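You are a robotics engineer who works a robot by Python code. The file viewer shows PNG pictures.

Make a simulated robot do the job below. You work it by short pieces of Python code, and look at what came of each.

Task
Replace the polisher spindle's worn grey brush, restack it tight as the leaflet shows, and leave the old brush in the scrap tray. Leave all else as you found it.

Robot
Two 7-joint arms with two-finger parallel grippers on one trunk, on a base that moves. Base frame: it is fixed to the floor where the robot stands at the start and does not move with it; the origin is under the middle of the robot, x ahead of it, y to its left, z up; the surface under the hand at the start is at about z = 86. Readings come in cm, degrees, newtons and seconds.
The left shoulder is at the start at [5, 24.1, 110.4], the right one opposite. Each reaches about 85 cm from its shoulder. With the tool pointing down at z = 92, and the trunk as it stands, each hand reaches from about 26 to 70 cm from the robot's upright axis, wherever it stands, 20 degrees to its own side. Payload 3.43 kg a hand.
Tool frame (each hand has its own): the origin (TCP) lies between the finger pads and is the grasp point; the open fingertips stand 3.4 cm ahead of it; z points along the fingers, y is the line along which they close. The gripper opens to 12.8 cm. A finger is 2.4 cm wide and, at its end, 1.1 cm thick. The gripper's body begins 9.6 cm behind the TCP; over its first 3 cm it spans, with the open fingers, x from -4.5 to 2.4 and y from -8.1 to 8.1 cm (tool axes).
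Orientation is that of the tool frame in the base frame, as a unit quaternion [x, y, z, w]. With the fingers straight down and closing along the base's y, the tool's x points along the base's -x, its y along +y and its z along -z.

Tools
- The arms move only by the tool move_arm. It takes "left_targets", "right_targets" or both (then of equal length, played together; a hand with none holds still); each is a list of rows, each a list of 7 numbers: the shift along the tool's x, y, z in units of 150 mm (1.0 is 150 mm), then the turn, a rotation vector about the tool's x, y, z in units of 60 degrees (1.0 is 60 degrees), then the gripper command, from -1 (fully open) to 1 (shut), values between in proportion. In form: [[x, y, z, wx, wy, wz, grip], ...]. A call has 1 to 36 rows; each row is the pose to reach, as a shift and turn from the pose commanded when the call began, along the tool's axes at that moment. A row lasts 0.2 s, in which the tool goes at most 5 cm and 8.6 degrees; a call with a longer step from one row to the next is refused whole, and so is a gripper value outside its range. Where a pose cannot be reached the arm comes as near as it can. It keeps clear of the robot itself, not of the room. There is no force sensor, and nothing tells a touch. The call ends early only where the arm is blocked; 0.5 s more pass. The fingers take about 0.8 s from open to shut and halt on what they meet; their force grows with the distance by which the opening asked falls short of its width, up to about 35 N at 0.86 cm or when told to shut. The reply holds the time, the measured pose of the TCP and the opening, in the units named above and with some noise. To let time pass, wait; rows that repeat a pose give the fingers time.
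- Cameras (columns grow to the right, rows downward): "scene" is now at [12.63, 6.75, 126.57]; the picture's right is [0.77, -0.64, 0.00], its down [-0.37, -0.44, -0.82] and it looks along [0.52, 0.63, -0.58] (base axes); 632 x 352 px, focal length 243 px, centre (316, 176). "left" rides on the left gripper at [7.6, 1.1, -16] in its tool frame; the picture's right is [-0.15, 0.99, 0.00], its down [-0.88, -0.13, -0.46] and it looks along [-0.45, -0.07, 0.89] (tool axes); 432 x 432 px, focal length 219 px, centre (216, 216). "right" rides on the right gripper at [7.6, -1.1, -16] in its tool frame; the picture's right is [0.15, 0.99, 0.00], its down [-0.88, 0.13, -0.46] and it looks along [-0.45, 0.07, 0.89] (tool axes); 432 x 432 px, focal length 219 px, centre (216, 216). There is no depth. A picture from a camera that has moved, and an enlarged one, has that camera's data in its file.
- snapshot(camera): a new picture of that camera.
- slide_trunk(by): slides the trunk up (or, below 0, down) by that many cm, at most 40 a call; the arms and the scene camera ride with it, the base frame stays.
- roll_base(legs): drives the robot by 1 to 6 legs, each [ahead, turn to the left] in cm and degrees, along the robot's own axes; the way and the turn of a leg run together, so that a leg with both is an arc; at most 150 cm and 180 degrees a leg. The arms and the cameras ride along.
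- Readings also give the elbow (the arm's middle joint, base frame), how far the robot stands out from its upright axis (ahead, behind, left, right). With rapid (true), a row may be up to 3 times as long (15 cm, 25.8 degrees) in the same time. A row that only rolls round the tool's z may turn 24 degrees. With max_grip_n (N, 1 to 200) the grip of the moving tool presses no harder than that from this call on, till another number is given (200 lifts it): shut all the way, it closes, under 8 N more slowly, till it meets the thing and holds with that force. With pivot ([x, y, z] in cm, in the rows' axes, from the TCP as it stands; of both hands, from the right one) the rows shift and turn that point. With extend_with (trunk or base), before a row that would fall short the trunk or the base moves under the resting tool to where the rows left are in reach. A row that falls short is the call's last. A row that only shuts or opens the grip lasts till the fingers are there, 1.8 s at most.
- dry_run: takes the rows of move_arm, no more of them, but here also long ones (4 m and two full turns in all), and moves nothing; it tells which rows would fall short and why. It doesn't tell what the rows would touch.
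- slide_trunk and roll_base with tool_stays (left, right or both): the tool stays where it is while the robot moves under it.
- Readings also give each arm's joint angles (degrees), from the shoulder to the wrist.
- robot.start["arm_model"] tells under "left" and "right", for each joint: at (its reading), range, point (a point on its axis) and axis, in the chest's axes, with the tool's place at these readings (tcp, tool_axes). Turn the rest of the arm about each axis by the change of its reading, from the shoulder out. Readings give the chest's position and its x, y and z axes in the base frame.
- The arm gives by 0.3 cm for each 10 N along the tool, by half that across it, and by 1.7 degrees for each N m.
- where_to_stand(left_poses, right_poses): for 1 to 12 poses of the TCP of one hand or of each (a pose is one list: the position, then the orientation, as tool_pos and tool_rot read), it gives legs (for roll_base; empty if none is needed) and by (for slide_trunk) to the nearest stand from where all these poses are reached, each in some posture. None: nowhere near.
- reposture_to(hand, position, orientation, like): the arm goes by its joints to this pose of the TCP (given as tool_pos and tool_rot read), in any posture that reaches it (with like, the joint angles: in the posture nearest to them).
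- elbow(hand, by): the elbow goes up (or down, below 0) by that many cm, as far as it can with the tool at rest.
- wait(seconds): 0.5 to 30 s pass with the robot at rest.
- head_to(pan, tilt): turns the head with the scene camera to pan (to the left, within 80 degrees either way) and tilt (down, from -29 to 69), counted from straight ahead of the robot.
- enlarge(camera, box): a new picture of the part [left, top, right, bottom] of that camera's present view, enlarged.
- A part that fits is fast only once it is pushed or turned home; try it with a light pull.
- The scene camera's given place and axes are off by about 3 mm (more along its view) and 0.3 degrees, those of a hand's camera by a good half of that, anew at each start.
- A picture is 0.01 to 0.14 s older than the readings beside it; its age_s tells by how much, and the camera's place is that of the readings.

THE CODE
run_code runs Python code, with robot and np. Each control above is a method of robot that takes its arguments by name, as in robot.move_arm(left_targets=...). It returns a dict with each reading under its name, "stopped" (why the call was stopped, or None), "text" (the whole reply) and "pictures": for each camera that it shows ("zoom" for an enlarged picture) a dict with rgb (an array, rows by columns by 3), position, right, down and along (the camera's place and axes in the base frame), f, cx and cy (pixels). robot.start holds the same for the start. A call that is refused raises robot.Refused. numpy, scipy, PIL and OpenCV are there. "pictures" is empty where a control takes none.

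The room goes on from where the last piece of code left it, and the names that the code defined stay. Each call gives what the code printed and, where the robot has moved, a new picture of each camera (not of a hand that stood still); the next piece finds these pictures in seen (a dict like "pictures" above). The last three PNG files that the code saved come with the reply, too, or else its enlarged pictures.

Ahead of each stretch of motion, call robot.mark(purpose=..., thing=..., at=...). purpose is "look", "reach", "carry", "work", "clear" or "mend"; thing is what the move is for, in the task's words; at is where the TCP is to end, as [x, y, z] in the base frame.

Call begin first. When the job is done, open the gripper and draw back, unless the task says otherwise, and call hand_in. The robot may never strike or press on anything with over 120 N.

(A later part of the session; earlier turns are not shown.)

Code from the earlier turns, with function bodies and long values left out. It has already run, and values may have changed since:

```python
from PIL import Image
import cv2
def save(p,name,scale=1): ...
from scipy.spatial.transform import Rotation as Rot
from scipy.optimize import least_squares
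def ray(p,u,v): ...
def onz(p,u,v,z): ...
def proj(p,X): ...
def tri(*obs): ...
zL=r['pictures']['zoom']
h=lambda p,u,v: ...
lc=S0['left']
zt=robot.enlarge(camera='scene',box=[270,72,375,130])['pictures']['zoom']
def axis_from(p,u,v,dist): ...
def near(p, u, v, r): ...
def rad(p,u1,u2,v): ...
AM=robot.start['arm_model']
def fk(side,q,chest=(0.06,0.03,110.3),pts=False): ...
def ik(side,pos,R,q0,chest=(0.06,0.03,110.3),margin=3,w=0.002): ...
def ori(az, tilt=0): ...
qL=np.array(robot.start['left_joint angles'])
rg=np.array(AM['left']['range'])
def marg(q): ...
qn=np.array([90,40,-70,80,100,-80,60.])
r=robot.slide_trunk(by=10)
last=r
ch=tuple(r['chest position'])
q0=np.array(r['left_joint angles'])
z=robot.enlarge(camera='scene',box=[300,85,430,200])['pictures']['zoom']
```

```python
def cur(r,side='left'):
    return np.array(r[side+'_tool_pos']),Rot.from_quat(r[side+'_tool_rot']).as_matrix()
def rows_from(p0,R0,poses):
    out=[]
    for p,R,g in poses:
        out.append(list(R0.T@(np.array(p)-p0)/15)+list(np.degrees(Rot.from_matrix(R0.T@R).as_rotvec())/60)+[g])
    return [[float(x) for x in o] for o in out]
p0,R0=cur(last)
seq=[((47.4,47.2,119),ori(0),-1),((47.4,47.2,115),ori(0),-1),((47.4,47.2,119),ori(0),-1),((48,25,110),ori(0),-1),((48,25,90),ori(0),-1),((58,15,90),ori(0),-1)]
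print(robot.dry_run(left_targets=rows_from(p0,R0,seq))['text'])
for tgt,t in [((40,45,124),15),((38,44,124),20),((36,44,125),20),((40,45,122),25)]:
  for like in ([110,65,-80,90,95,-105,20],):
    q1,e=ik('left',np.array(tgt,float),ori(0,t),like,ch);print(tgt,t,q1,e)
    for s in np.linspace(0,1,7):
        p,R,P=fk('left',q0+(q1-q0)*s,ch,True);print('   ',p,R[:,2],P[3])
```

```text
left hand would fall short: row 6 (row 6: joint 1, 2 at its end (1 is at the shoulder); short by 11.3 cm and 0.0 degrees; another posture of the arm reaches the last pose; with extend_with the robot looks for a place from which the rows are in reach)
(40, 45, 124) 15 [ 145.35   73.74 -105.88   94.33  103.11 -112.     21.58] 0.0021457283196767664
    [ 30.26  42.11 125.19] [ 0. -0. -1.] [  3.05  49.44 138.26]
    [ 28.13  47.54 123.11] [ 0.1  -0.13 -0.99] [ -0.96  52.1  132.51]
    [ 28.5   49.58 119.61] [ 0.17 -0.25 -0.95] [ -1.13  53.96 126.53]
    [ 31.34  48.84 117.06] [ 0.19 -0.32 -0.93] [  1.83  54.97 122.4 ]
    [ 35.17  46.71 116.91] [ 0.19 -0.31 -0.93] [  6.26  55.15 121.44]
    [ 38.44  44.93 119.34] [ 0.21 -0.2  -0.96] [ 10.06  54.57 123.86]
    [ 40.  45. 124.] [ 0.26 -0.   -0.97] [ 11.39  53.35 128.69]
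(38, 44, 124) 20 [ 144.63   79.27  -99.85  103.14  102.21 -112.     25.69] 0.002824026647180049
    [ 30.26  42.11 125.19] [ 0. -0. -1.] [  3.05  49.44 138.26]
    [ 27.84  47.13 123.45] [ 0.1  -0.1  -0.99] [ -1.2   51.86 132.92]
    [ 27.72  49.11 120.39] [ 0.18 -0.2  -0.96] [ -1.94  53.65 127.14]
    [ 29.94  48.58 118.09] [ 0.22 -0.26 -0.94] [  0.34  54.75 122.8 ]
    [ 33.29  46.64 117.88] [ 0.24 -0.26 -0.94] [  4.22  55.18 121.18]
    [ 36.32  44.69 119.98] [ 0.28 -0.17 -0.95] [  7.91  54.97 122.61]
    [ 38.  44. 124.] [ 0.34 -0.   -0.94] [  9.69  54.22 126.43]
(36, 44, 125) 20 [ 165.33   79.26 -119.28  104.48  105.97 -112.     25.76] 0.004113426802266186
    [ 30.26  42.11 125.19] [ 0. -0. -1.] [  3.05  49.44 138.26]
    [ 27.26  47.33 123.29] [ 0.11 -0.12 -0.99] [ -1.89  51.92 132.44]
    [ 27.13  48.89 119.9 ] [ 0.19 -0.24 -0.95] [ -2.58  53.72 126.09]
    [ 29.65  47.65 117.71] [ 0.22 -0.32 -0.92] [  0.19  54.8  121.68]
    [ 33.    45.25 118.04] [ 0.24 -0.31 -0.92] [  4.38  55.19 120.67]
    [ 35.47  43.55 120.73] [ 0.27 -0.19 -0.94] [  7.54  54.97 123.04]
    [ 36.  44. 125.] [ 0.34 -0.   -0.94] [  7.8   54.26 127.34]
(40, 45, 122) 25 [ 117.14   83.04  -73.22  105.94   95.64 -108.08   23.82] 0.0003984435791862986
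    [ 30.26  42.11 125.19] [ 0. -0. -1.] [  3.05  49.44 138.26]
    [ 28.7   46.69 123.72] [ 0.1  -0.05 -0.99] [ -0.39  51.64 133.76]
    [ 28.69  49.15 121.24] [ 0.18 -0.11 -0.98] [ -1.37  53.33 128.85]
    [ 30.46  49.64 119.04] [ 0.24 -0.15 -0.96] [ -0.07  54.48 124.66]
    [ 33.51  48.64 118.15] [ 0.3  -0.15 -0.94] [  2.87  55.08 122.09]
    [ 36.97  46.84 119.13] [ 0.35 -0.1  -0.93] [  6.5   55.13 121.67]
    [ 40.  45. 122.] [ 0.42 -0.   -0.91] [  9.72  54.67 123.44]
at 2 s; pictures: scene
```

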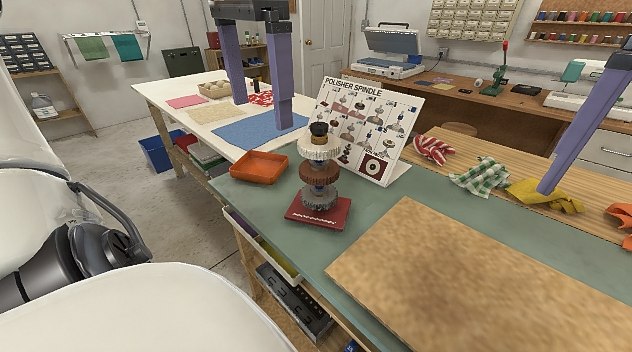

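```python
Q=lambda R:[float(x) for x in Rot.from_matrix(R).as_quat()]
r=robot.reposture_to(hand='left',position=[40,45,122],orientation=Q(ori(0,25)),like=[117,83,-73,106,96,-108,24])
print(r['text']); last=r
A=robot.snapshot(camera='left')['pictures']['left']; save(A,'a.png',2)
print(proj(A,[47.4,47.2,113.4]))
```

```text
time_s: 5.7
left_tool_pos: [40.05, 45.12, 122.08]
left_tool_rot: [-0.001, 0.976, -0.001, 0.216]
left_grip_width: 12.79
left_joint angles: [106.2, 82.8, -61.6, 106.2, 94.7, -109.3, 24.0]
left_elbow: [10.08, 54.8, 123.13]
right_tool_pos: [43.94, 0.42, 123.92]
right_tool_rot: [0.0, 1.0, 0.0, 0.0]
right_grip_width: 12.81
right_joint angles: [115.3, 3.6, -74.5, 65.8, 107.9, -114.8, 69.6]
right_elbow: [32.74, -24.09, 134.35]
trunk travel left (down, up): [-37.5, 2.6]
robot x, y, heading: [0.21, 0.2, 0.0]
stands out: [48.5, 28.0, 60.7, 31.0]
chest position: [0.06, -0.06, 120.55]
chest axes: [[1.0, 0.0, 0.0], [0.0, 1.0, 0.0], [0.0, 0.0, 1.0]]
head pan, tilt: [50.1, 35.4]
[235.45 193.52]
at 6 s; pictures: scene, left, a.png
```

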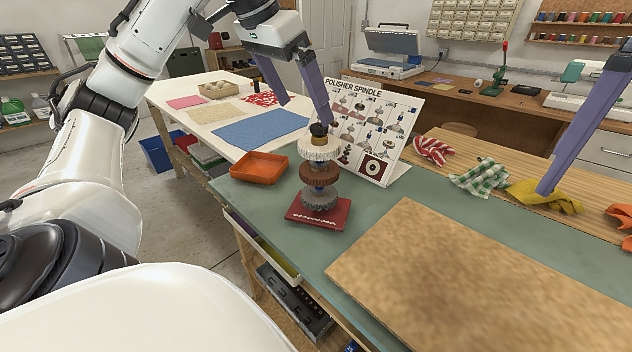

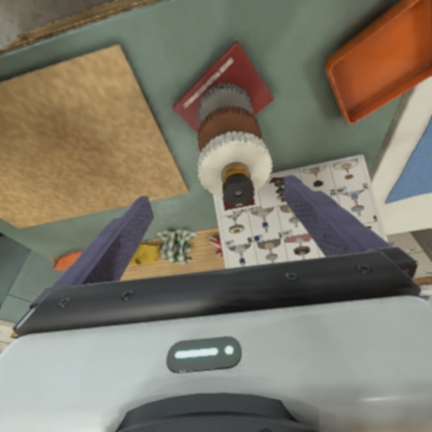

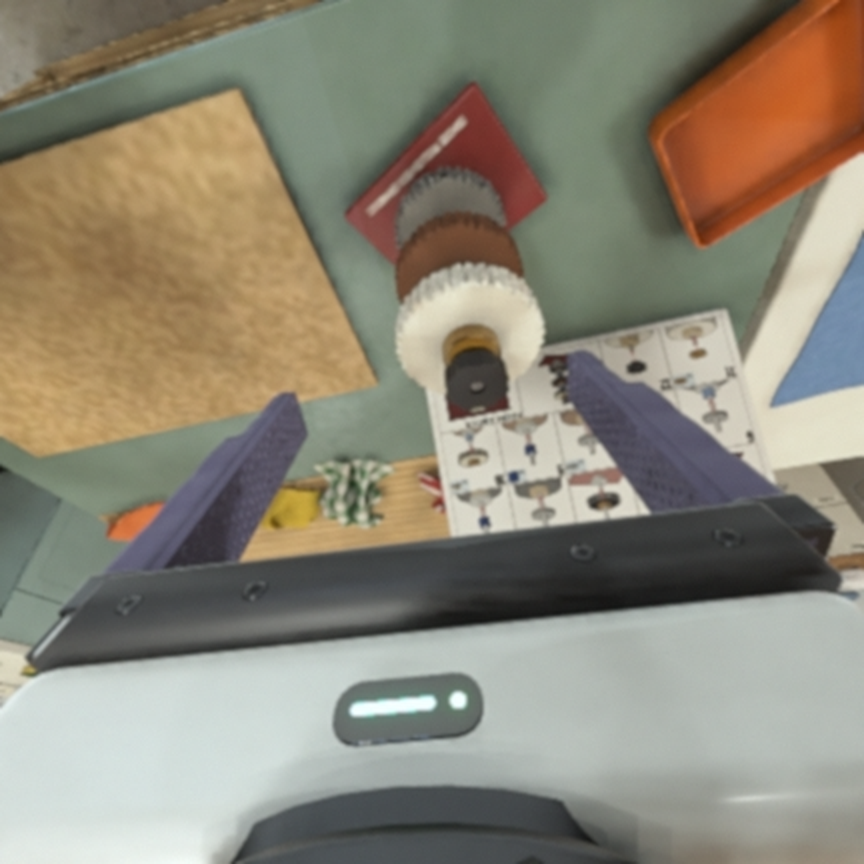

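```python
def zoom(cam,X,half):
    p=robot.snapshot(camera=cam)['pictures'][cam]
    u,v=proj(p,X);H,W=p['rgb'].shape[:2]
    hw=half*W/H
    u=min(max(u,hw),W-hw);v=min(max(v,half),H-half)
    return robot.enlarge(camera=cam,box=[int(round(u-hw)),int(round(v-half)),int(round(u+hw)),int(round(v+half))])['pictures']['zoom']
z=robot.enlarge(camera='left',box=[295,145,375,225])['pictures']['zoom']
Image.fromarray(z['rgb']).rotate(180).resize((864,864),Image.LANCZOS).save('a.png')
A1=zoom('left',[47.4,47.2,112.4],36);save(A1,'b.png',2)
B1=zoom('scene',[47.4,47.2,111],29);save(B1,'c.png',2)
```

```text
at 6 s; pictures: a.png, b.png, c.png
```

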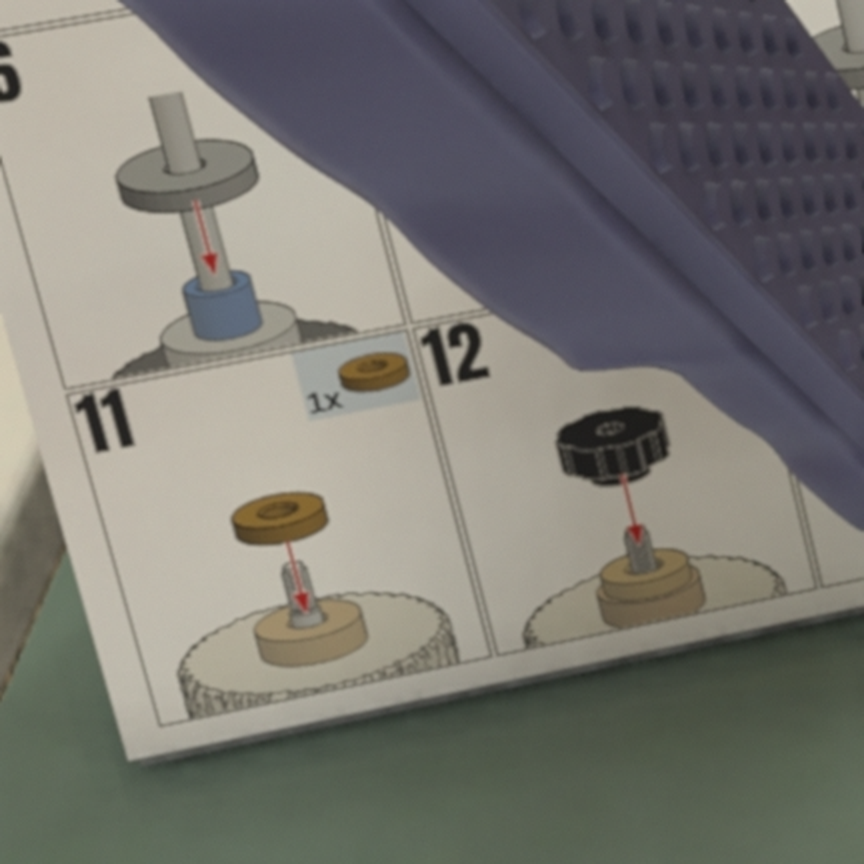

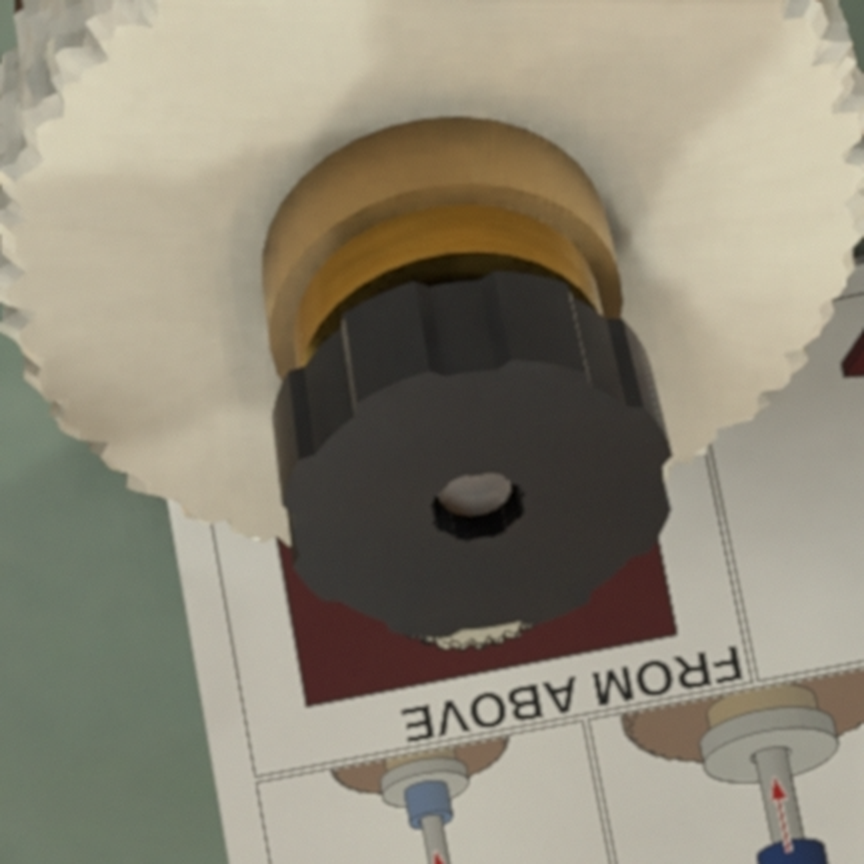

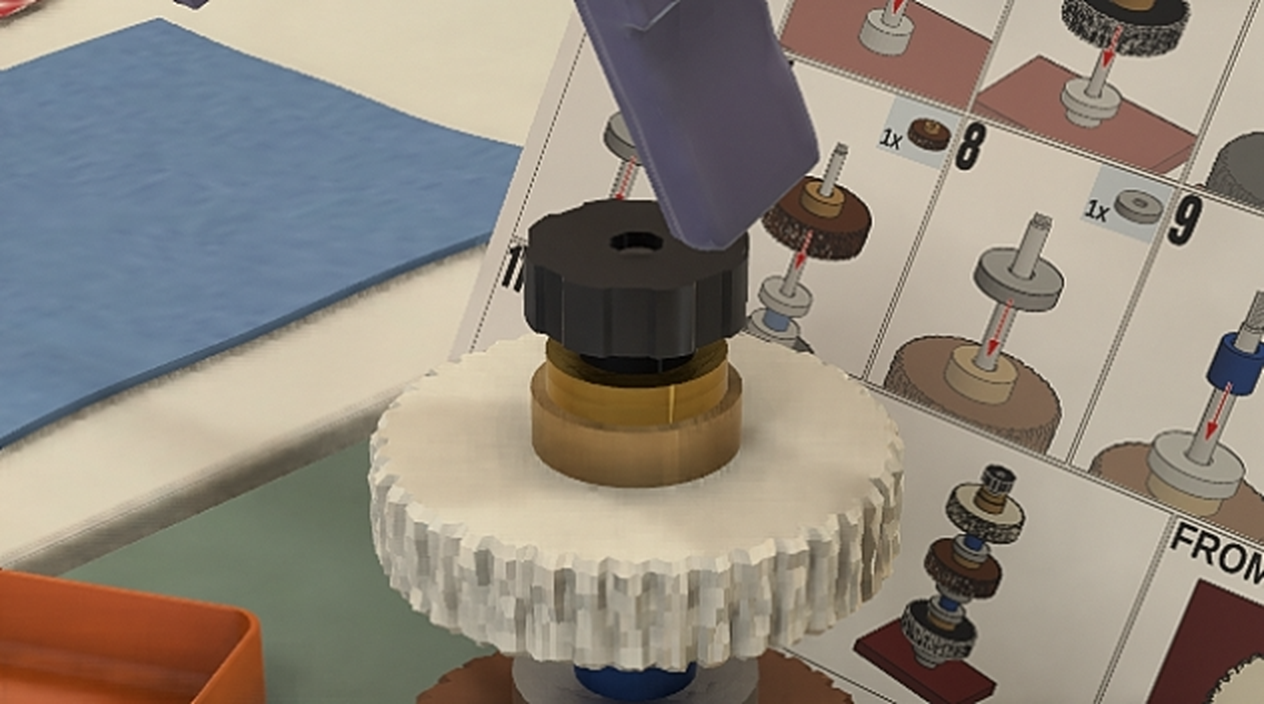

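```python
print(tri(h(A1,478,505),h(B1,637,242)))
print(tri(h(A1,478,505),h(B1,637,242),h(zt,597,102)))
print(tri(h(B1,637,242),h(zt,597,102)))
for i in range(4):
    r=robot.snapshot(camera='left');p=r['pictures']['left'];print(list(p['position']),list(p['along']))
print(r['text'],r.keys())
for i in range(3):
    r=robot.snapshot(camera='scene');p=r['pictures']['scene'];print(list(p['position']),list(p['along']))
p0,R0=cur(last)
print(R0.T@(A1['position']-p0),R0.T@A1['right'],R0.T@A1['along'])
```

```text
(array([ 47.88,  47.67, 113.06]), [0.05, 0.05])
(array([ 47.79,  47.63, 113.17]), [0.04, 0.11, 0.08])
(array([ 47.09,  46.83, 113.52]), [0.02, 0.02])
[np.float64(26.41), np.float64(46.17), np.float64(133.21)] [np.float64(0.7842), np.float64(-0.0653), np.float64(-0.617)]
[np.float64(26.41), np.float64(46.17), np.float64(133.21)] [np.float64(0.7842), np.float64(-0.0653), np.float64(-0.617)]
[np.float64(26.41), np.float64(46.17), np.float64(133.21)] [np.float64(0.7842), np.float64(-0.0653), np.float64(-0.617)]
[np.float64(26.41), np.float64(46.17), np.float64(133.21)] [np.float64(0.7842), np.float64(-0.0653), np.float64(-0.617)]
taken dict_keys(['stopped', 'text', 'taken', 'pictures'])
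[np.float64(12.63), np.float64(6.75), np.float64(136.77)] [np.float64(0.5224), np.float64(0.6259), np.float64(-0.5791)]
[np.float64(12.63), np.float64(6.75), np.float64(136.77)] [np.float64(0.5224), np.float64(0.6259), np.float64(-0.5791)]
[np.float64(12.63), np.float64(6.75), np.float64(136.77)] [np.float64(0.5224), np.float64(0.6259), np.float64(-0.5791)]
[  7.67   1.04 -15.85] [-0.15  0.99 -0.  ] [-0.45 -0.07  0.89]
at 6 s; pictures: none, as the robot has not moved
```

```python
G=lambda w:float(np.clip(1-2*w/12.8,-1,1))
C={'p':np.array([40,45,122.]),'az':0.,'tilt':25.,'w':12.8}   # commanded state of the left hand
log=[]
def plan(wps,smooth=1.5,C0=None):
    C0=C0 or C
    st=np.r_[C0['p'],C0['az'],C0['tilt'],C0['w']];K=[st];T=[0.]
    for w in wps:
        n=K[-1].copy()
        if 'p' in w:n[:3]=w['p']
        if 'd' in w:n[:3]+=np.array(w['d'])
        for i,k in ((3,'az'),(4,'tilt'),(5,'w')):
            if k in w:n[i]=w[k]
        d=n-K[-1]
        t=max(np.linalg.norm(d[:3])/w.get('v',4.2),np.hypot(d[3],d[4])/w.get('om',8.2),w.get('n',0),1e-3)
        K.append(n);T.append(T[-1]+t)
    K=np.array(K);T=np.array(T);N=int(np.ceil(T[-1]+smooth-1e-6));N=max(N,1)
    sc=(T[-1]+smooth)/N;out=[]
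    for i in range(1,N+1):
        ts=i*sc-np.linspace(0,smooth,21)
        out.append([np.interp(ts,T,K[:,j]).mean() for j in range(6)])
    out[-1]=K[-1]
    return np.array(out)
def torows(S,C0=None):
    C0=C0 or C
    return rows_from(C0['p'],ori(C0['az'],C0['tilt']),[(s[:3],ori(s[3],s[4]),G(s[5])) for s in S])
def campose(p):
    return np.array(p['position']),np.array([p['right'],p['down'],p['along']]).T
def report(r):
    p,R=cur(r);e=np.degrees(Rot.from_matrix(R@ori(C['az'],C['tilt']).T).as_rotvec())
    print('t',r['time_s'],'stopped',r['stopped'],'cmd',C['p'],C['az'],C['tilt'],'| err',p-C['p'],e,'w',r['left_grip_width'],'q',r['left_joint angles'],'chest z',r['chest position'][2])
def go(wps,smooth=1.5,dry=False,right=None,**kw):
    global last
    S=plan(wps,smooth)
    if dry:
        idx=np.unique(np.linspace(0,len(S)-1,min(len(S),36)).round().astype(int))
        print(len(S),'rows;',robot.dry_run(left_targets=torows(S[idx]))['text']);return
    for i in range(0,len(S),36):
        s=S[i:i+36]
        if right is not None: kw['right_targets']=right(len(s))
        r=robot.move_arm(left_targets=torows(s),**kw);last=r
        C.update(p=s[-1,:3].copy(),az=float(s[-1,3]),tilt=float(s[-1,4]),w=float(s[-1,5]))
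        report(r)
        if 'left' in r['pictures']: log.append((dict(C),cur(r),campose(r['pictures']['left'])))
        if r['stopped']: print(r['text']);raise RuntimeError('stopped')
    return r
AX=np.array([47.85,47.65])
wp=[dict(p=[*AX,119.0],az=-165,tilt=0,w=7.5)]
go(wp,dry=True)
go(wp+[dict(p=[*AX,114.9]),dict(az=150),dict(p=[*AX,121.5]),dict(az=0),dict(p=[58,15,100]),dict(p=[58,15,90])],dry=True)
```

```text
22 rows; every row is in reach
94 rows; every row is in reach
at 6 s; pictures: scene
```

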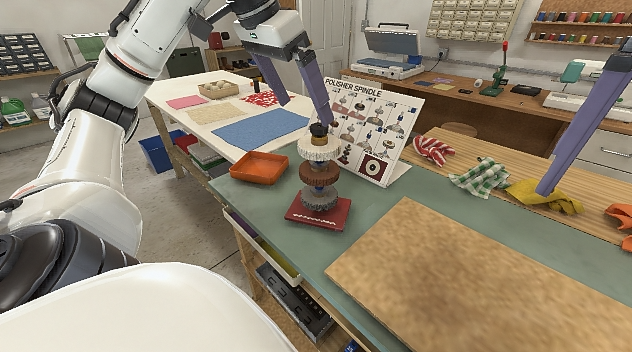

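```python
r=go([dict(p=[45.5,46.9,120.5],az=-55,tilt=0,w=10),dict(p=[*AX,118.5],az=-165,w=7.5)])
A2=zoom('left',[*AX,113],36);save(A2,'a.png',2)
B2=zoom('scene',[*AX,113],29);save(B2,'b.png',2)
```

```text
t 11.2 stopped None cmd [ 47.85  47.65 118.5 ] -165.0 0.0 | err [0.05 0.01 0.16] [-0.01  0.11 -0.07] w 7.88 q [123.9, 57.8, -102.1, 65.4, 99.5, -112.7, -157.3] chest z 120.36
at 11 s; pictures: scene, left, a.png, b.png
```

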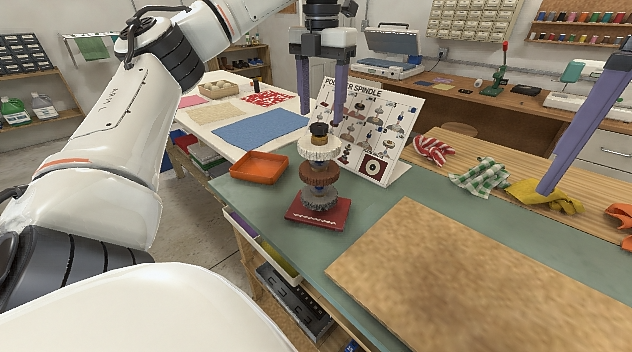

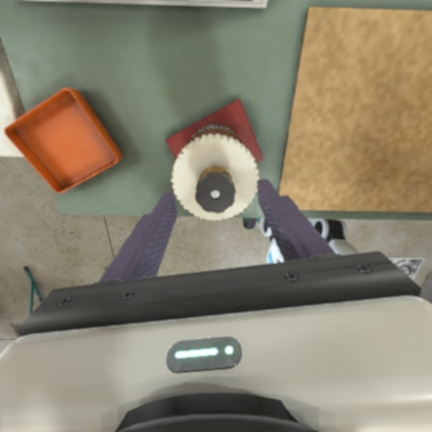

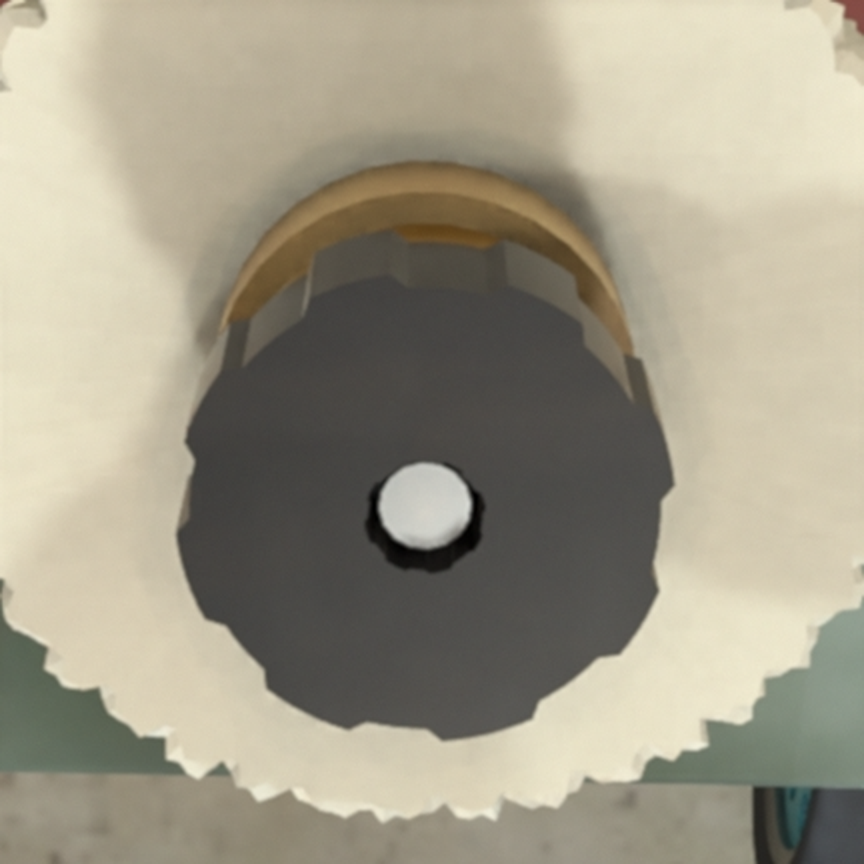

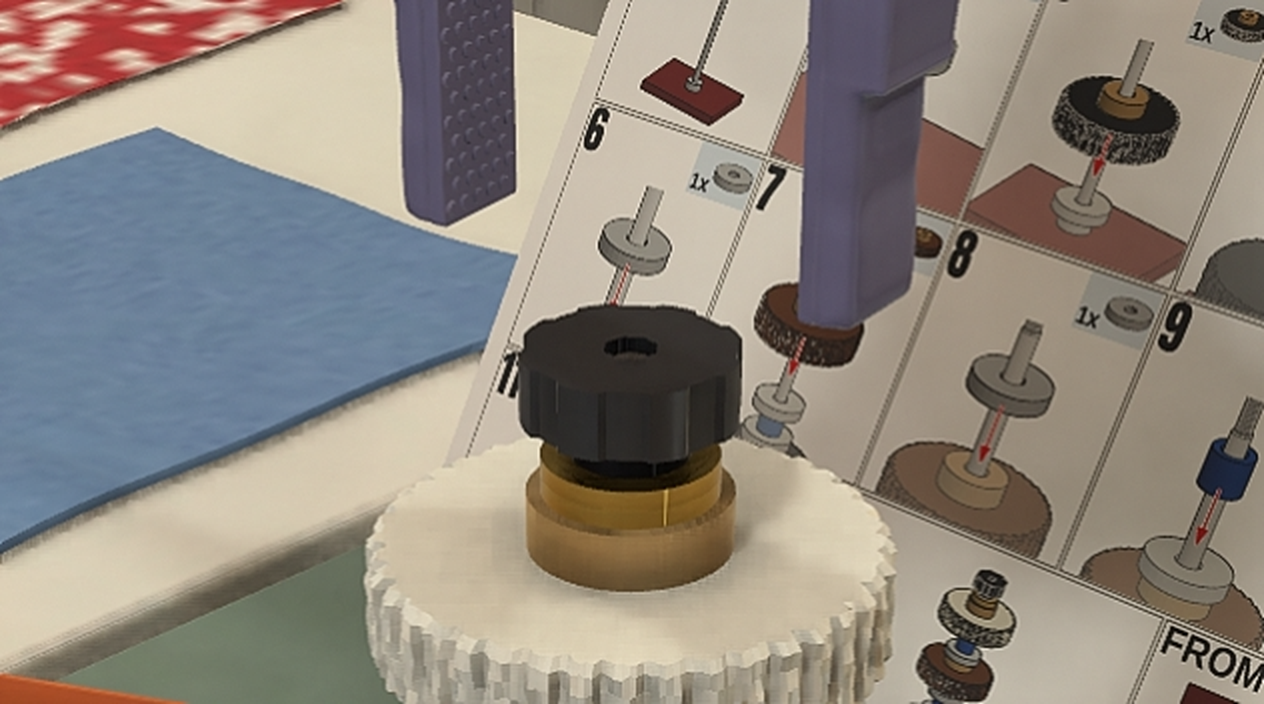

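```python
print(tri(h(A1,478,505),h(A2,426,515)))
print(tri(h(B2,631,348),h(A2,426,515)))
print(tri(h(A1,478,505),h(A2,426,515),h(B2,631,348)))
Rc=ori(C['az'],C['tilt'])
print('cam in cmd tool frame',Rc.T@(A2['position']-C['p']),(Rc.T@campose(A2)[1]).round(4).tolist())
# fingertip inner corners as predicted
pts=[C['p']+Rc@np.array([sx*1.1,sy*3.94,3.4]) for sy in (-1,1) for sx in (-1,1)]
print(np.array(pts),2*proj(B2,np.array(pts)))
F=robot.enlarge(camera='left',box=[150,130,290,270])['pictures']['zoom'];save(F,'a.png',2)
print(2*proj(F,np.array(pts)))
```

```text
(array([ 47.3 ,  47.62, 113.67]), [0.0, 0.0])
(array([ 47.33,  47.44, 113.31]), [0.24, 0.24])
(array([ 47.42,  47.52, 113.39]), [0.17, 0.23, 0.29])
cam in cmd tool frame [  7.64   1.11 -15.99] [[-0.145, -0.88, -0.4523], [0.9894, -0.1296, -0.065], [-0.0014, -0.457, 0.8895]]
[[ 45.77  51.17 115.1 ]
 [ 47.89  51.74 115.1 ]
 [ 47.81  43.56 115.1 ]
 [ 49.93  44.13 115.1 ]] [[436.61 220.88]
 [503.11 187.52]
 [775.64 313.1 ]
 [837.61 275.07]]
[[172.3  498.71]
 [139.95 369.95]
 [667.03 432.38]
 [658.44 297.03]]
at 11 s; pictures: a.png
```

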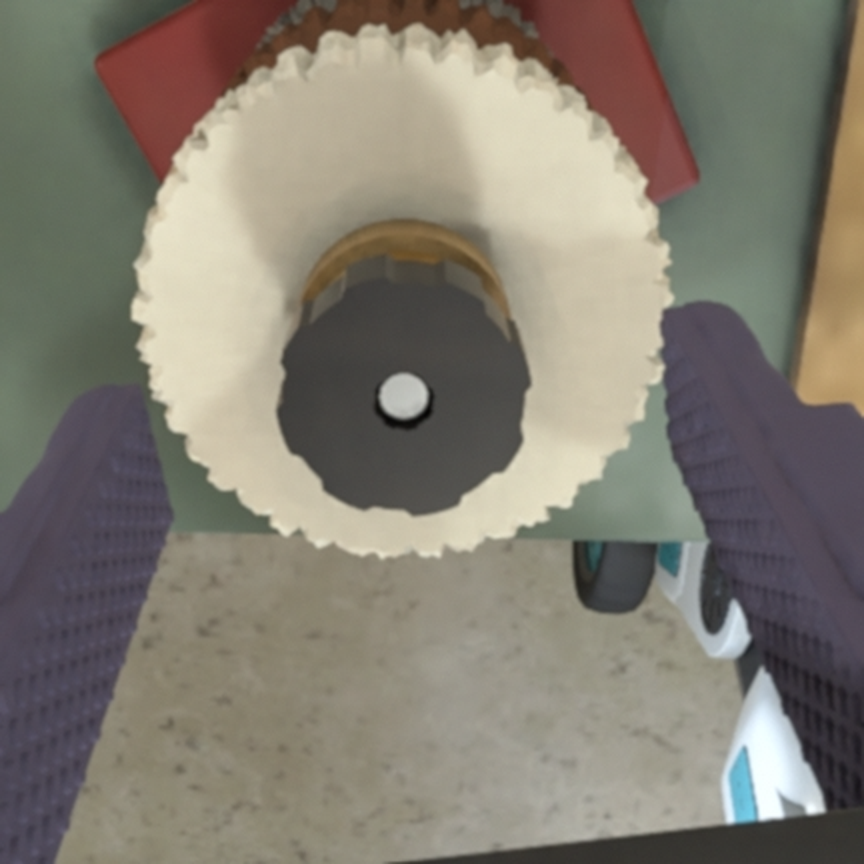

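```python
F1=robot.enlarge(camera='left',box=[140,175,212,247])['pictures']['zoom'];save(F1,'a.png',2)
F2=robot.enlarge(camera='left',box=[230,160,302,232])['pictures']['zoom'];save(F2,'b.png',2)
F3=robot.enlarge(camera='left',box=[150,0,360,210])['pictures']['zoom'];save(F3,'c.png',2)
A2full=robot.snapshot(camera='left')['pictures']['left']
print(2*proj(F1,np.array(pts)),2*proj(F2,np.array(pts)))
```

```text
[[ 454.9   429.62]
 [ 392.    179.27]
 [1416.79  300.65]
 [1400.08   37.5 ]] [[-625.1   609.62]
 [-688.    359.27]
 [ 336.79  480.65]
 [ 320.08  217.5 ]]
at 11 s; pictures: a.png, b.png, c.png
```

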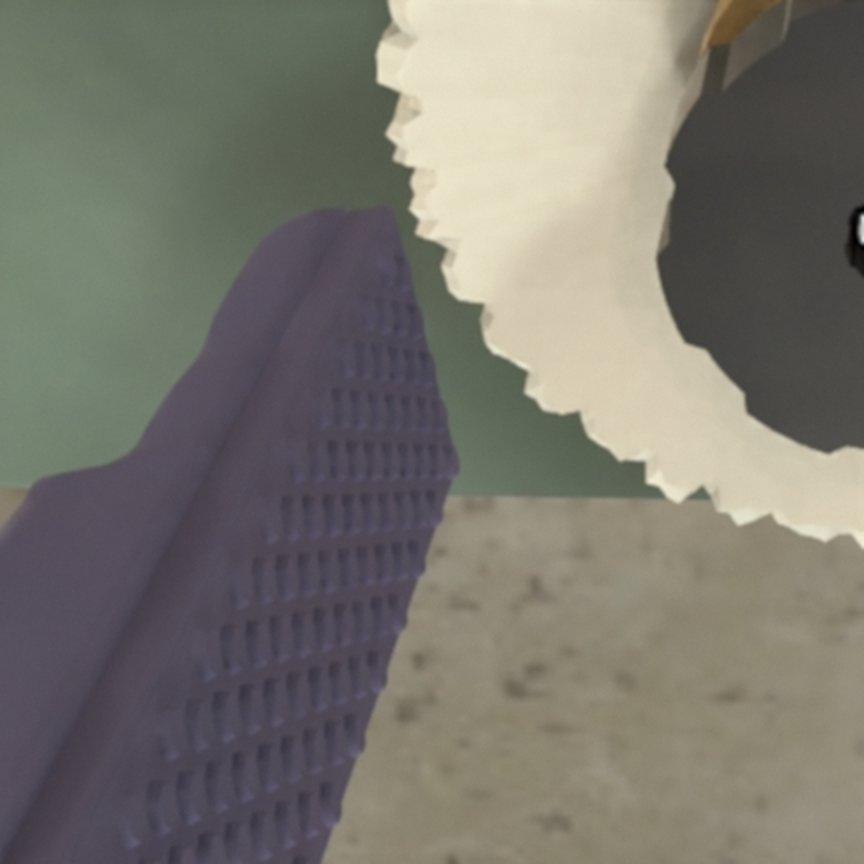

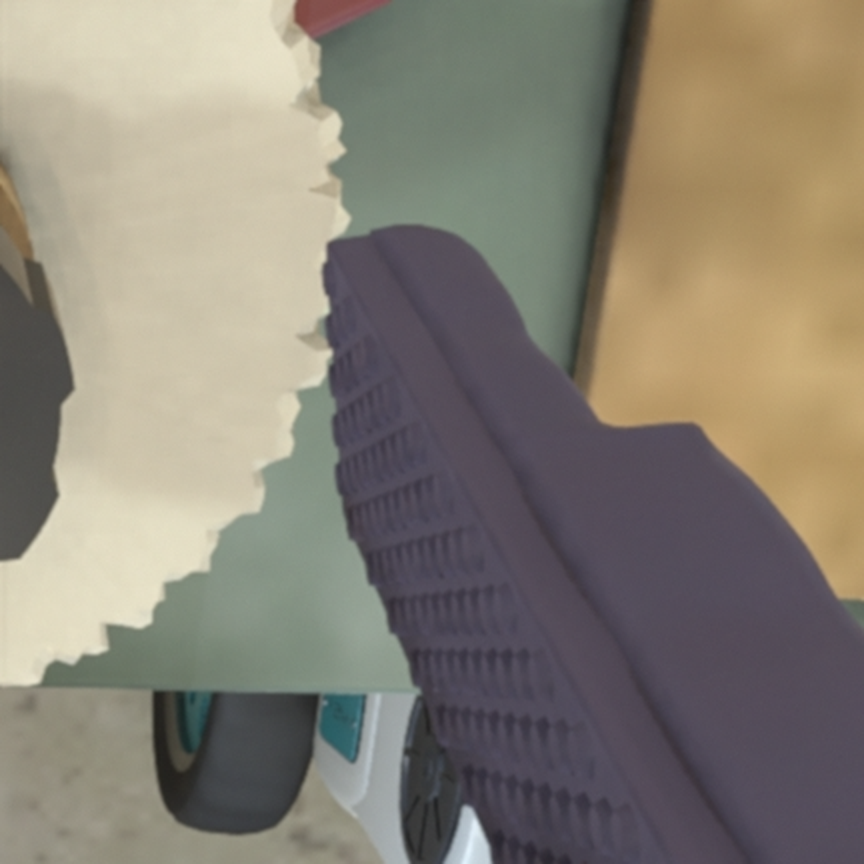

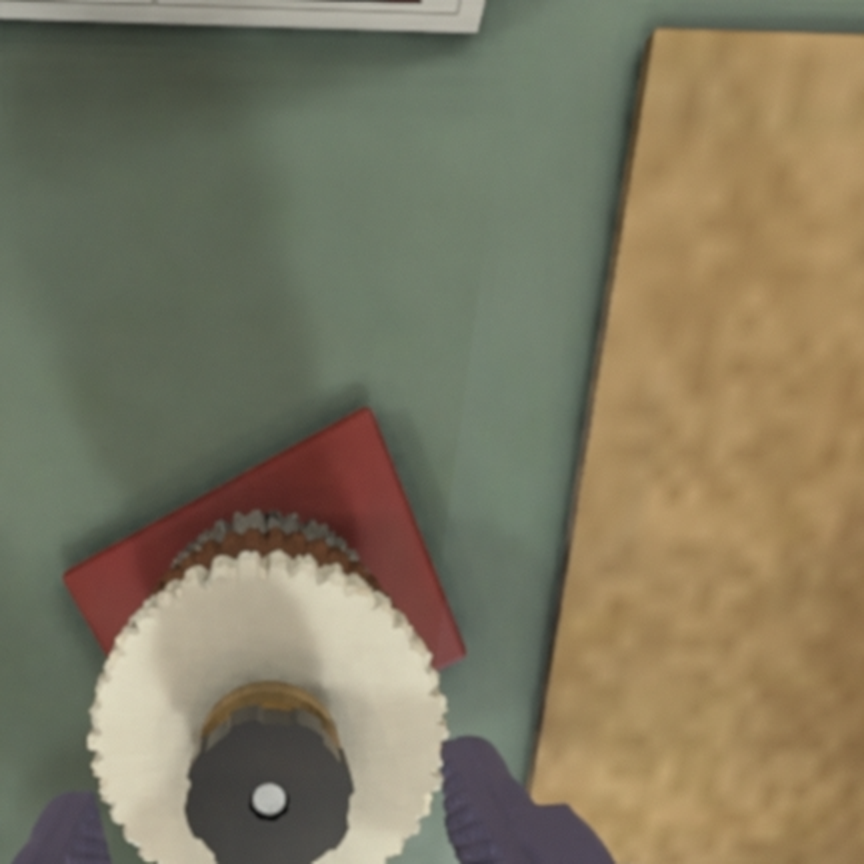

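```python
def corr(p,x):
    c,M=campose(p);q=dict(p);M2=M@Rot.from_rotvec(np.radians(x[3:6])).as_matrix()
    q.update(position=c+M@x[:3],right=M2[:,0],down=M2[:,1],along=M2[:,2]);return q
feat={'nut':[(h(A1,478,505),1.0),(h(A2,426,515),1.0)],
 'bfar':[(h(A,378,385),.6),(h(F3,655,29),.7)],
 'bnear':[(h(A,238,89),.6),((lc,168,181),.8)],
 'pNR':[(h(A,346,215),.7),(h(F3,466,655),1.2),(h(zL,164,433),2)],
 'pNL':[(h(A,475,84),.7),(h(zL,553,121),2)],
 'pFL':[(h(A,550,198),.7),(h(F3,64,577),1.2),(h(zL,774,395),2)]}
names=list(feat);X0=np.array([tri(*[o for o,s in feat[n]])[0] for n in names])
def res(x):
    out=list(x[:3]/0.15)+list(x[3:6]/0.17);hw,tz,ww=x[6:9];out+=[(hw-1.15)/0.1,(tz-3.4)/0.05,(ww-3.94)/0.05]
    for i,n in enumerate(names):
        for (p,u,v),s in feat[n]: out+=list((proj(corr(p,x),x[9+3*i:12+3*i])-[u,v])/s)
    for p,sx,sy,u,v,s in [(F1,1,-1,392,208,3),(F1,-1,-1,458,470,3),(F2,1,1,328,240,3),(F2,-1,1,343,500,8)]:
        out+=list((proj(corr(p,x),C['p']+Rc@np.array([sx*hw,sy*ww,tz]))-[u/2,v/2])/s)
    return np.array(out)
s=least_squares(res,np.r_[np.zeros(6),1.15,3.4,3.94,X0.ravel()]);XL=s.x[:6].copy()
print(s.x[:9],s.fun.round(1));sd=np.sqrt(np.diag(np.linalg.inv(s.jac.T@s.jac)))
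for i,n in enumerate(names):print(n,s.x[9+3*i:12+3*i],sd[9+3*i:12+3*i])
```

```text
[-0.02 -0.19 -0.05  0.15 -0.    0.01  1.16  3.39  3.97] [-0.2 -1.2 -0.4  0.9 -0.   0.1  0.1 -0.2  0.6  0.2 -0.   0.2  0.   0.4
 -0.2  0.1  0.  -0.1  0.1  0.2 -0.1 -0.5  0.1 -0.1 -0.   0.4 -0.1  0.5
 -0.3 -0.5  0.4 -1.1 -0.3 -0.5 -0.   0.4  0.2 -0.1 -0.5 -0.1 -0.6 -0.5
  0.4 -0.   1.1]
nut [ 47.39  47.65 113.23] [0.02 0.02 0.07]
bfar [71.54 35.05 87.15] [0.28 0.17 0.55]
bnear [35.33 31.37 86.84] [0.41 0.55 1.81]
pNR [46.57 37.36 87.56] [0.1  0.1  0.35]
pNL [38.44 51.53 84.57] [0.52 0.27 1.74]
pFL [48.05 58.06 87.72] [0.1  0.12 0.34]
at 11 s; pictures: none, as the robot has not moved
```

```python
AX=np.array([47.39,47.65])
def zl_(X,half): return corr(zoom('left',X,half),XL)
P0=zoom('scene',[47.4,47.6,89],29)
def toolpose(p):   # noise-free tool pose from the left camera's given pose
    c,M=campose(p);R=M@MC.T;return c-R@TC,R
MC=np.array([[-0.145,-0.88,-0.4523],[0.9894,-0.1296,-0.065],[-0.0014,-0.457,0.8895]]);TC=np.array([7.62,1.10,-15.99])
def fine():
    p,R=toolpose(robot.snapshot(camera='left')['pictures']['left'])
    e=np.degrees(Rot.from_matrix(R@ori(C['az'],C['tilt']).T).as_rotvec());print('   fine err',p-C['p'],e);return p,R
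r=go([dict(p=[*AX,114.9],v=2,w=6.2)]);fine()
r=go([dict(w=0,n=1)],smooth=0);fine()
A3=zl_([*AX,113.2],36);save(A3,'a.png',2);print(onz(A3,216,216,113.2),2*proj(A3,[*AX,113.23]))
B3=zoom('scene',[*AX,112],29);save(B3,'b.png',2)
```

```text
t 12.6 stopped None cmd [ 47.39  47.65 114.9 ] -165.0 0.0 | err [-0.15 -0.1  -0.03] [-0.01  0.11 -0.07] w 6.24 q [122.5, 62.0, -104.5, 72.3, 100.0, -108.3, -155.0] chest z 120.35
   fine err [-0.07  0.   -0.22] [ 0.05 -0.12 -0.07]
t 13.9 stopped None cmd [ 47.39  47.65 114.9 ] -165.0 0.0 | err [-0.14 -0.12 -0.03] [-0.01  0.11 -0.07] w 4.19 q [122.5, 62.0, -104.5, 72.3, 100.1, -108.3, -155.0] chest z 120.35
   fine err [-0.07 -0.02 -0.21] [ 0.02 -0.13 -0.06]
[ 47.66  47.69 113.2 ] [433.51 468.97]
at 14 s; pictures: scene, left, a.png, b.png
```

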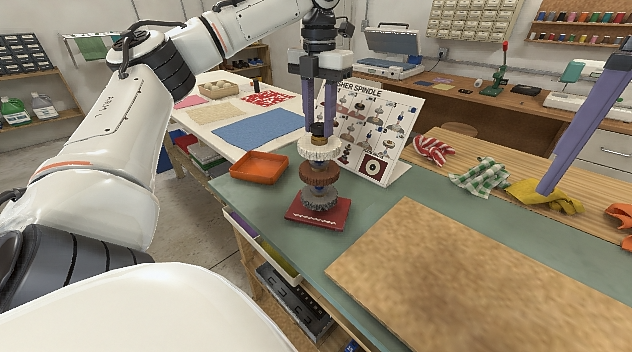

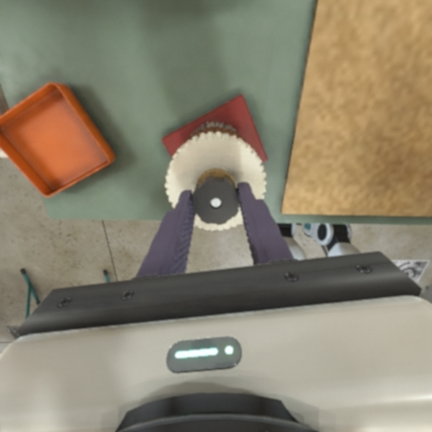

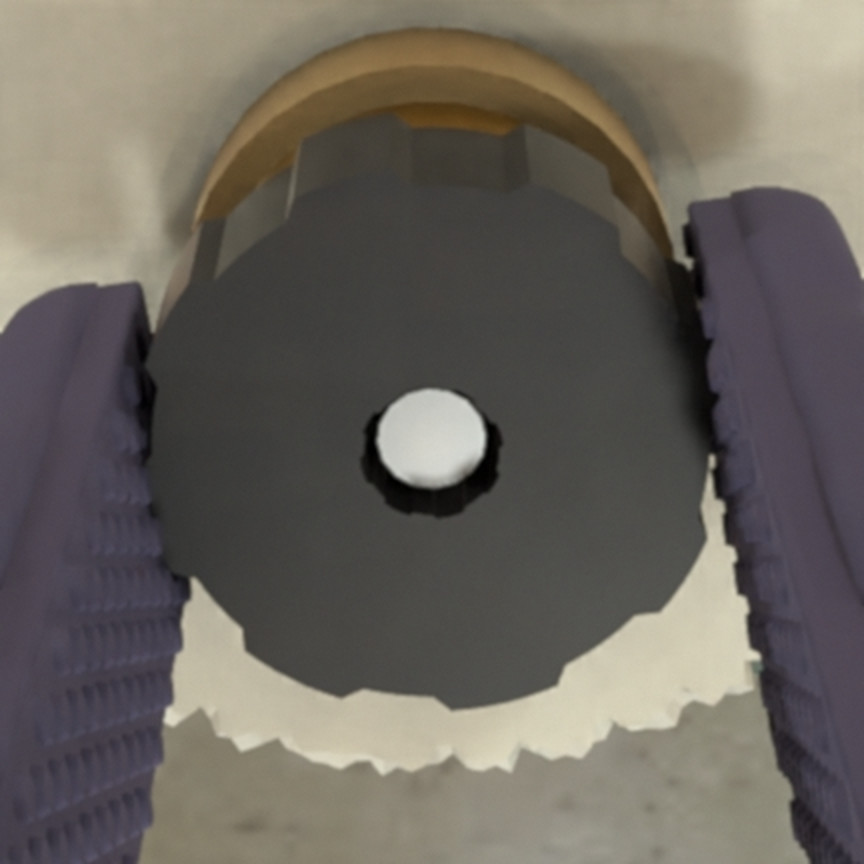

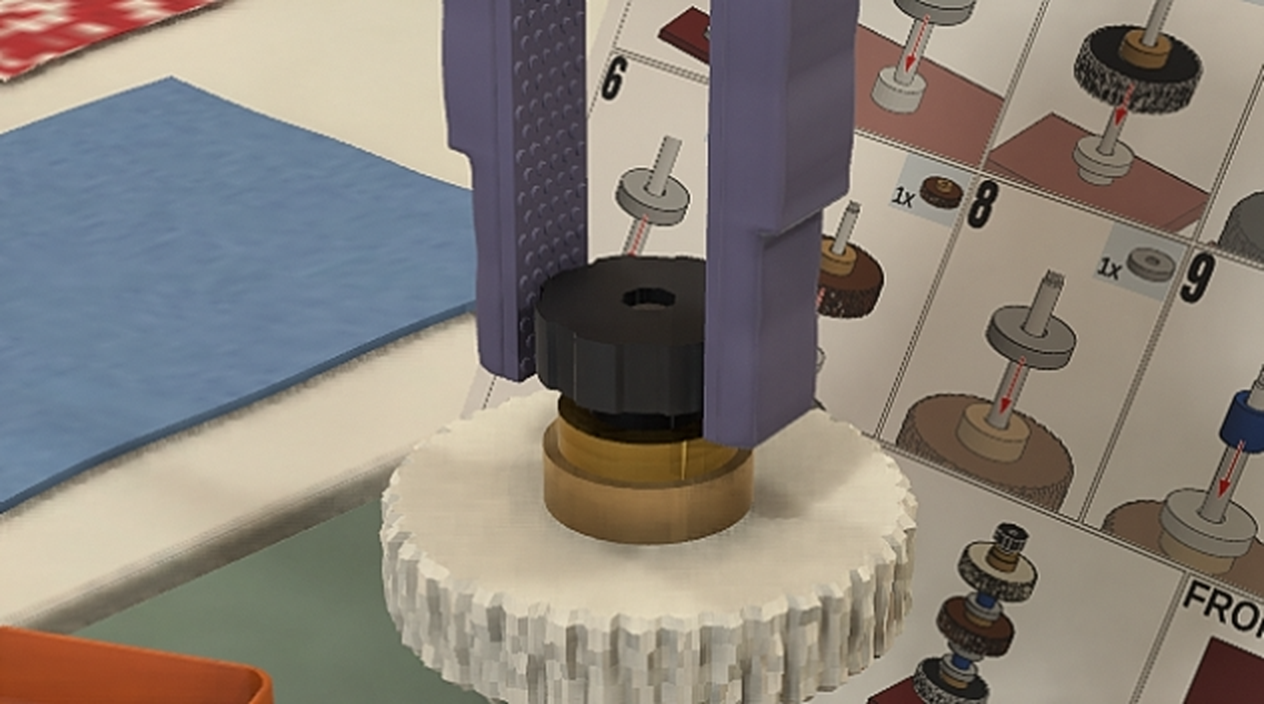

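```python
D=np.hypot(47.39-12.63,47.65-6.75)
print([axis_from(p,u/2,v/2,D) for p,u,v in [(zt,597,102),(B1,637,242),(B2,631,348),(B3,649,298)]],[p['position'] for p in (zt,B1,B2,B3)])
robot.mark(purpose='work',thing='spindle nut (unscrew)',at=[*AX,115.0])
r=go([dict(az=-140,om=5)]);fine()
P1=zoom('scene',[47.4,47.6,89],29)
Image.fromarray(np.vstack([P0['rgb'],P1['rgb']])).save('b.png')
A4=zl_([*AX,113.2],36);save(A4,'a.png',2)
```

```text
[array([ 47.61,  47.46, 113.31]), array([ 47.64,  47.44, 113.16]), array([ 47.63,  47.43, 113.16]), array([ 47.64,  47.44, 113.17])] [array([ 12.63,   6.75, 126.57]), array([ 12.63,   6.75, 136.77]), array([ 12.62,   6.75, 136.69]), array([ 12.63,   6.75, 136.68])]
t 15.6 stopped None cmd [ 47.39  47.65 114.9 ] -140.0 0.0 | err [-0.11 -0.13  0.09] [-0.29  0.14 -0.38] w 4.19 q [123.2, 61.7, -106.0, 71.9, 100.8, -107.8, -130.6] chest z 120.55
   fine err [-0.15 -0.13 -0.04] [-0.08  0.26 -0.46]
at 16 s; pictures: scene, left, b.png, a.png
```

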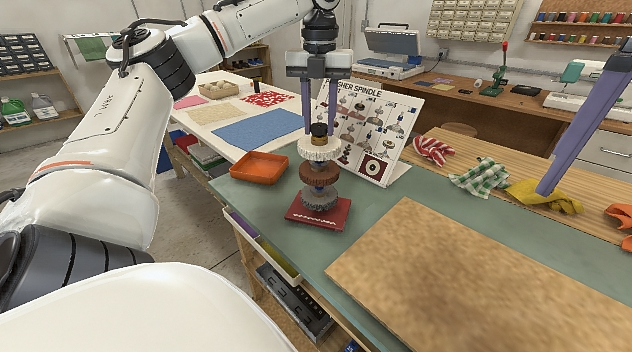

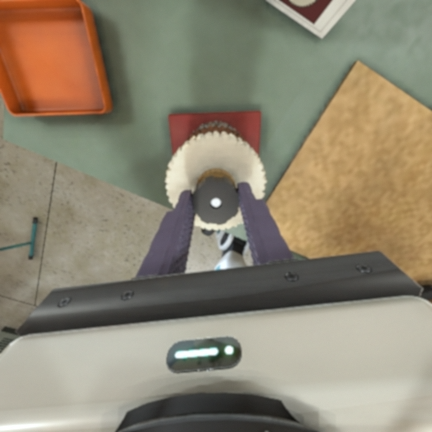

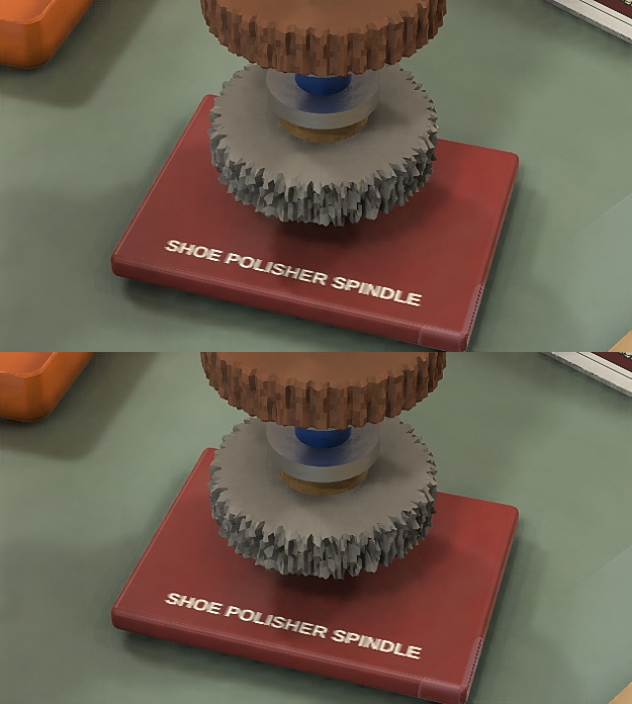

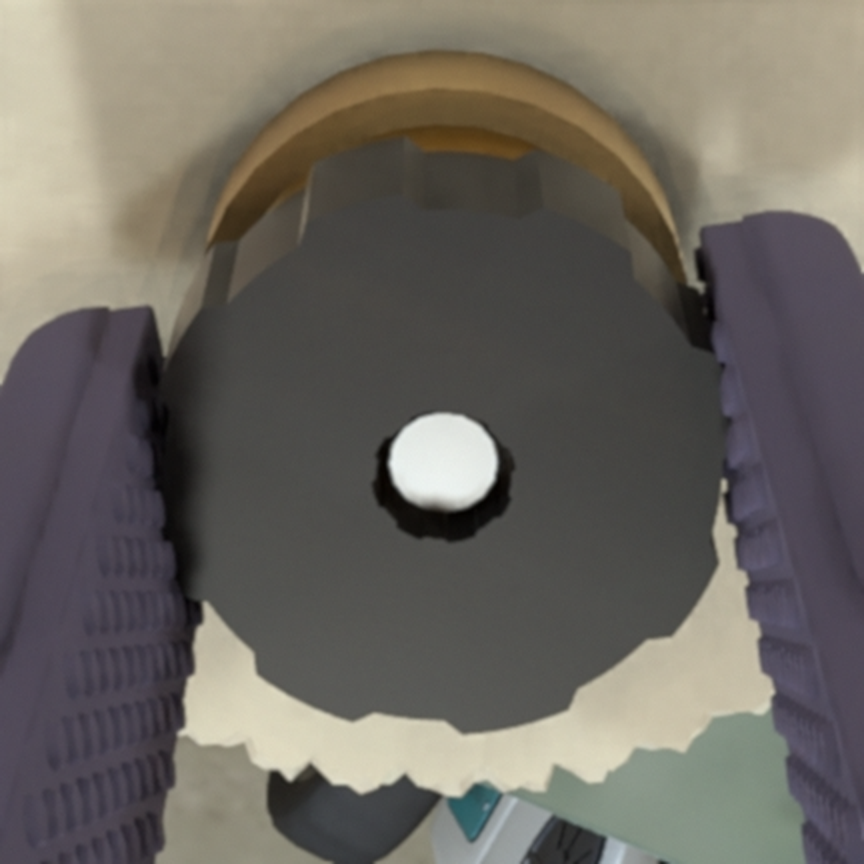

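```python
B4=zoom('scene',[*AX,112],29)
r=go([dict(az=-45,d=[0,0,0.08])]);fine()
B5=zoom('scene',[*AX,112],29)
def crop(p,X,hw=110,hh=80,s=3):
    u,v=proj(p,X);M=np.array([[s,0,s*(hw-u)],[0,s,s*(hh-v)]])
    return cv2.warpAffine(p['rgb'],M,(2*hw*s,2*hh*s),flags=cv2.INTER_CUBIC)
Image.fromarray(np.hstack([crop(p,[47.64,47.44,112],70,90) for p in (B3,B4,B5)])).save('b.png')
A5=zl_([*AX,113.2],36);save(A5,'a.png',2);print(2*proj(A5,[*AX,113.23]))
```

```text
t 18.7 stopped None cmd [ 47.39  47.65 114.98] -45.0 0.0 | err [ 0.18 -0.2  -0.09] [-0.15 -0.06 -0.03] w 4.19 q [125.4, 61.2, -109.3, 71.7, 102.2, -106.5, -35.5] chest z 120.51
   fine err [ 0.17  0.04 -0.12] [-0.21  0.04 -0.02]
[437.57 470.49]
at 19 s; pictures: scene, left, b.png, a.png
```

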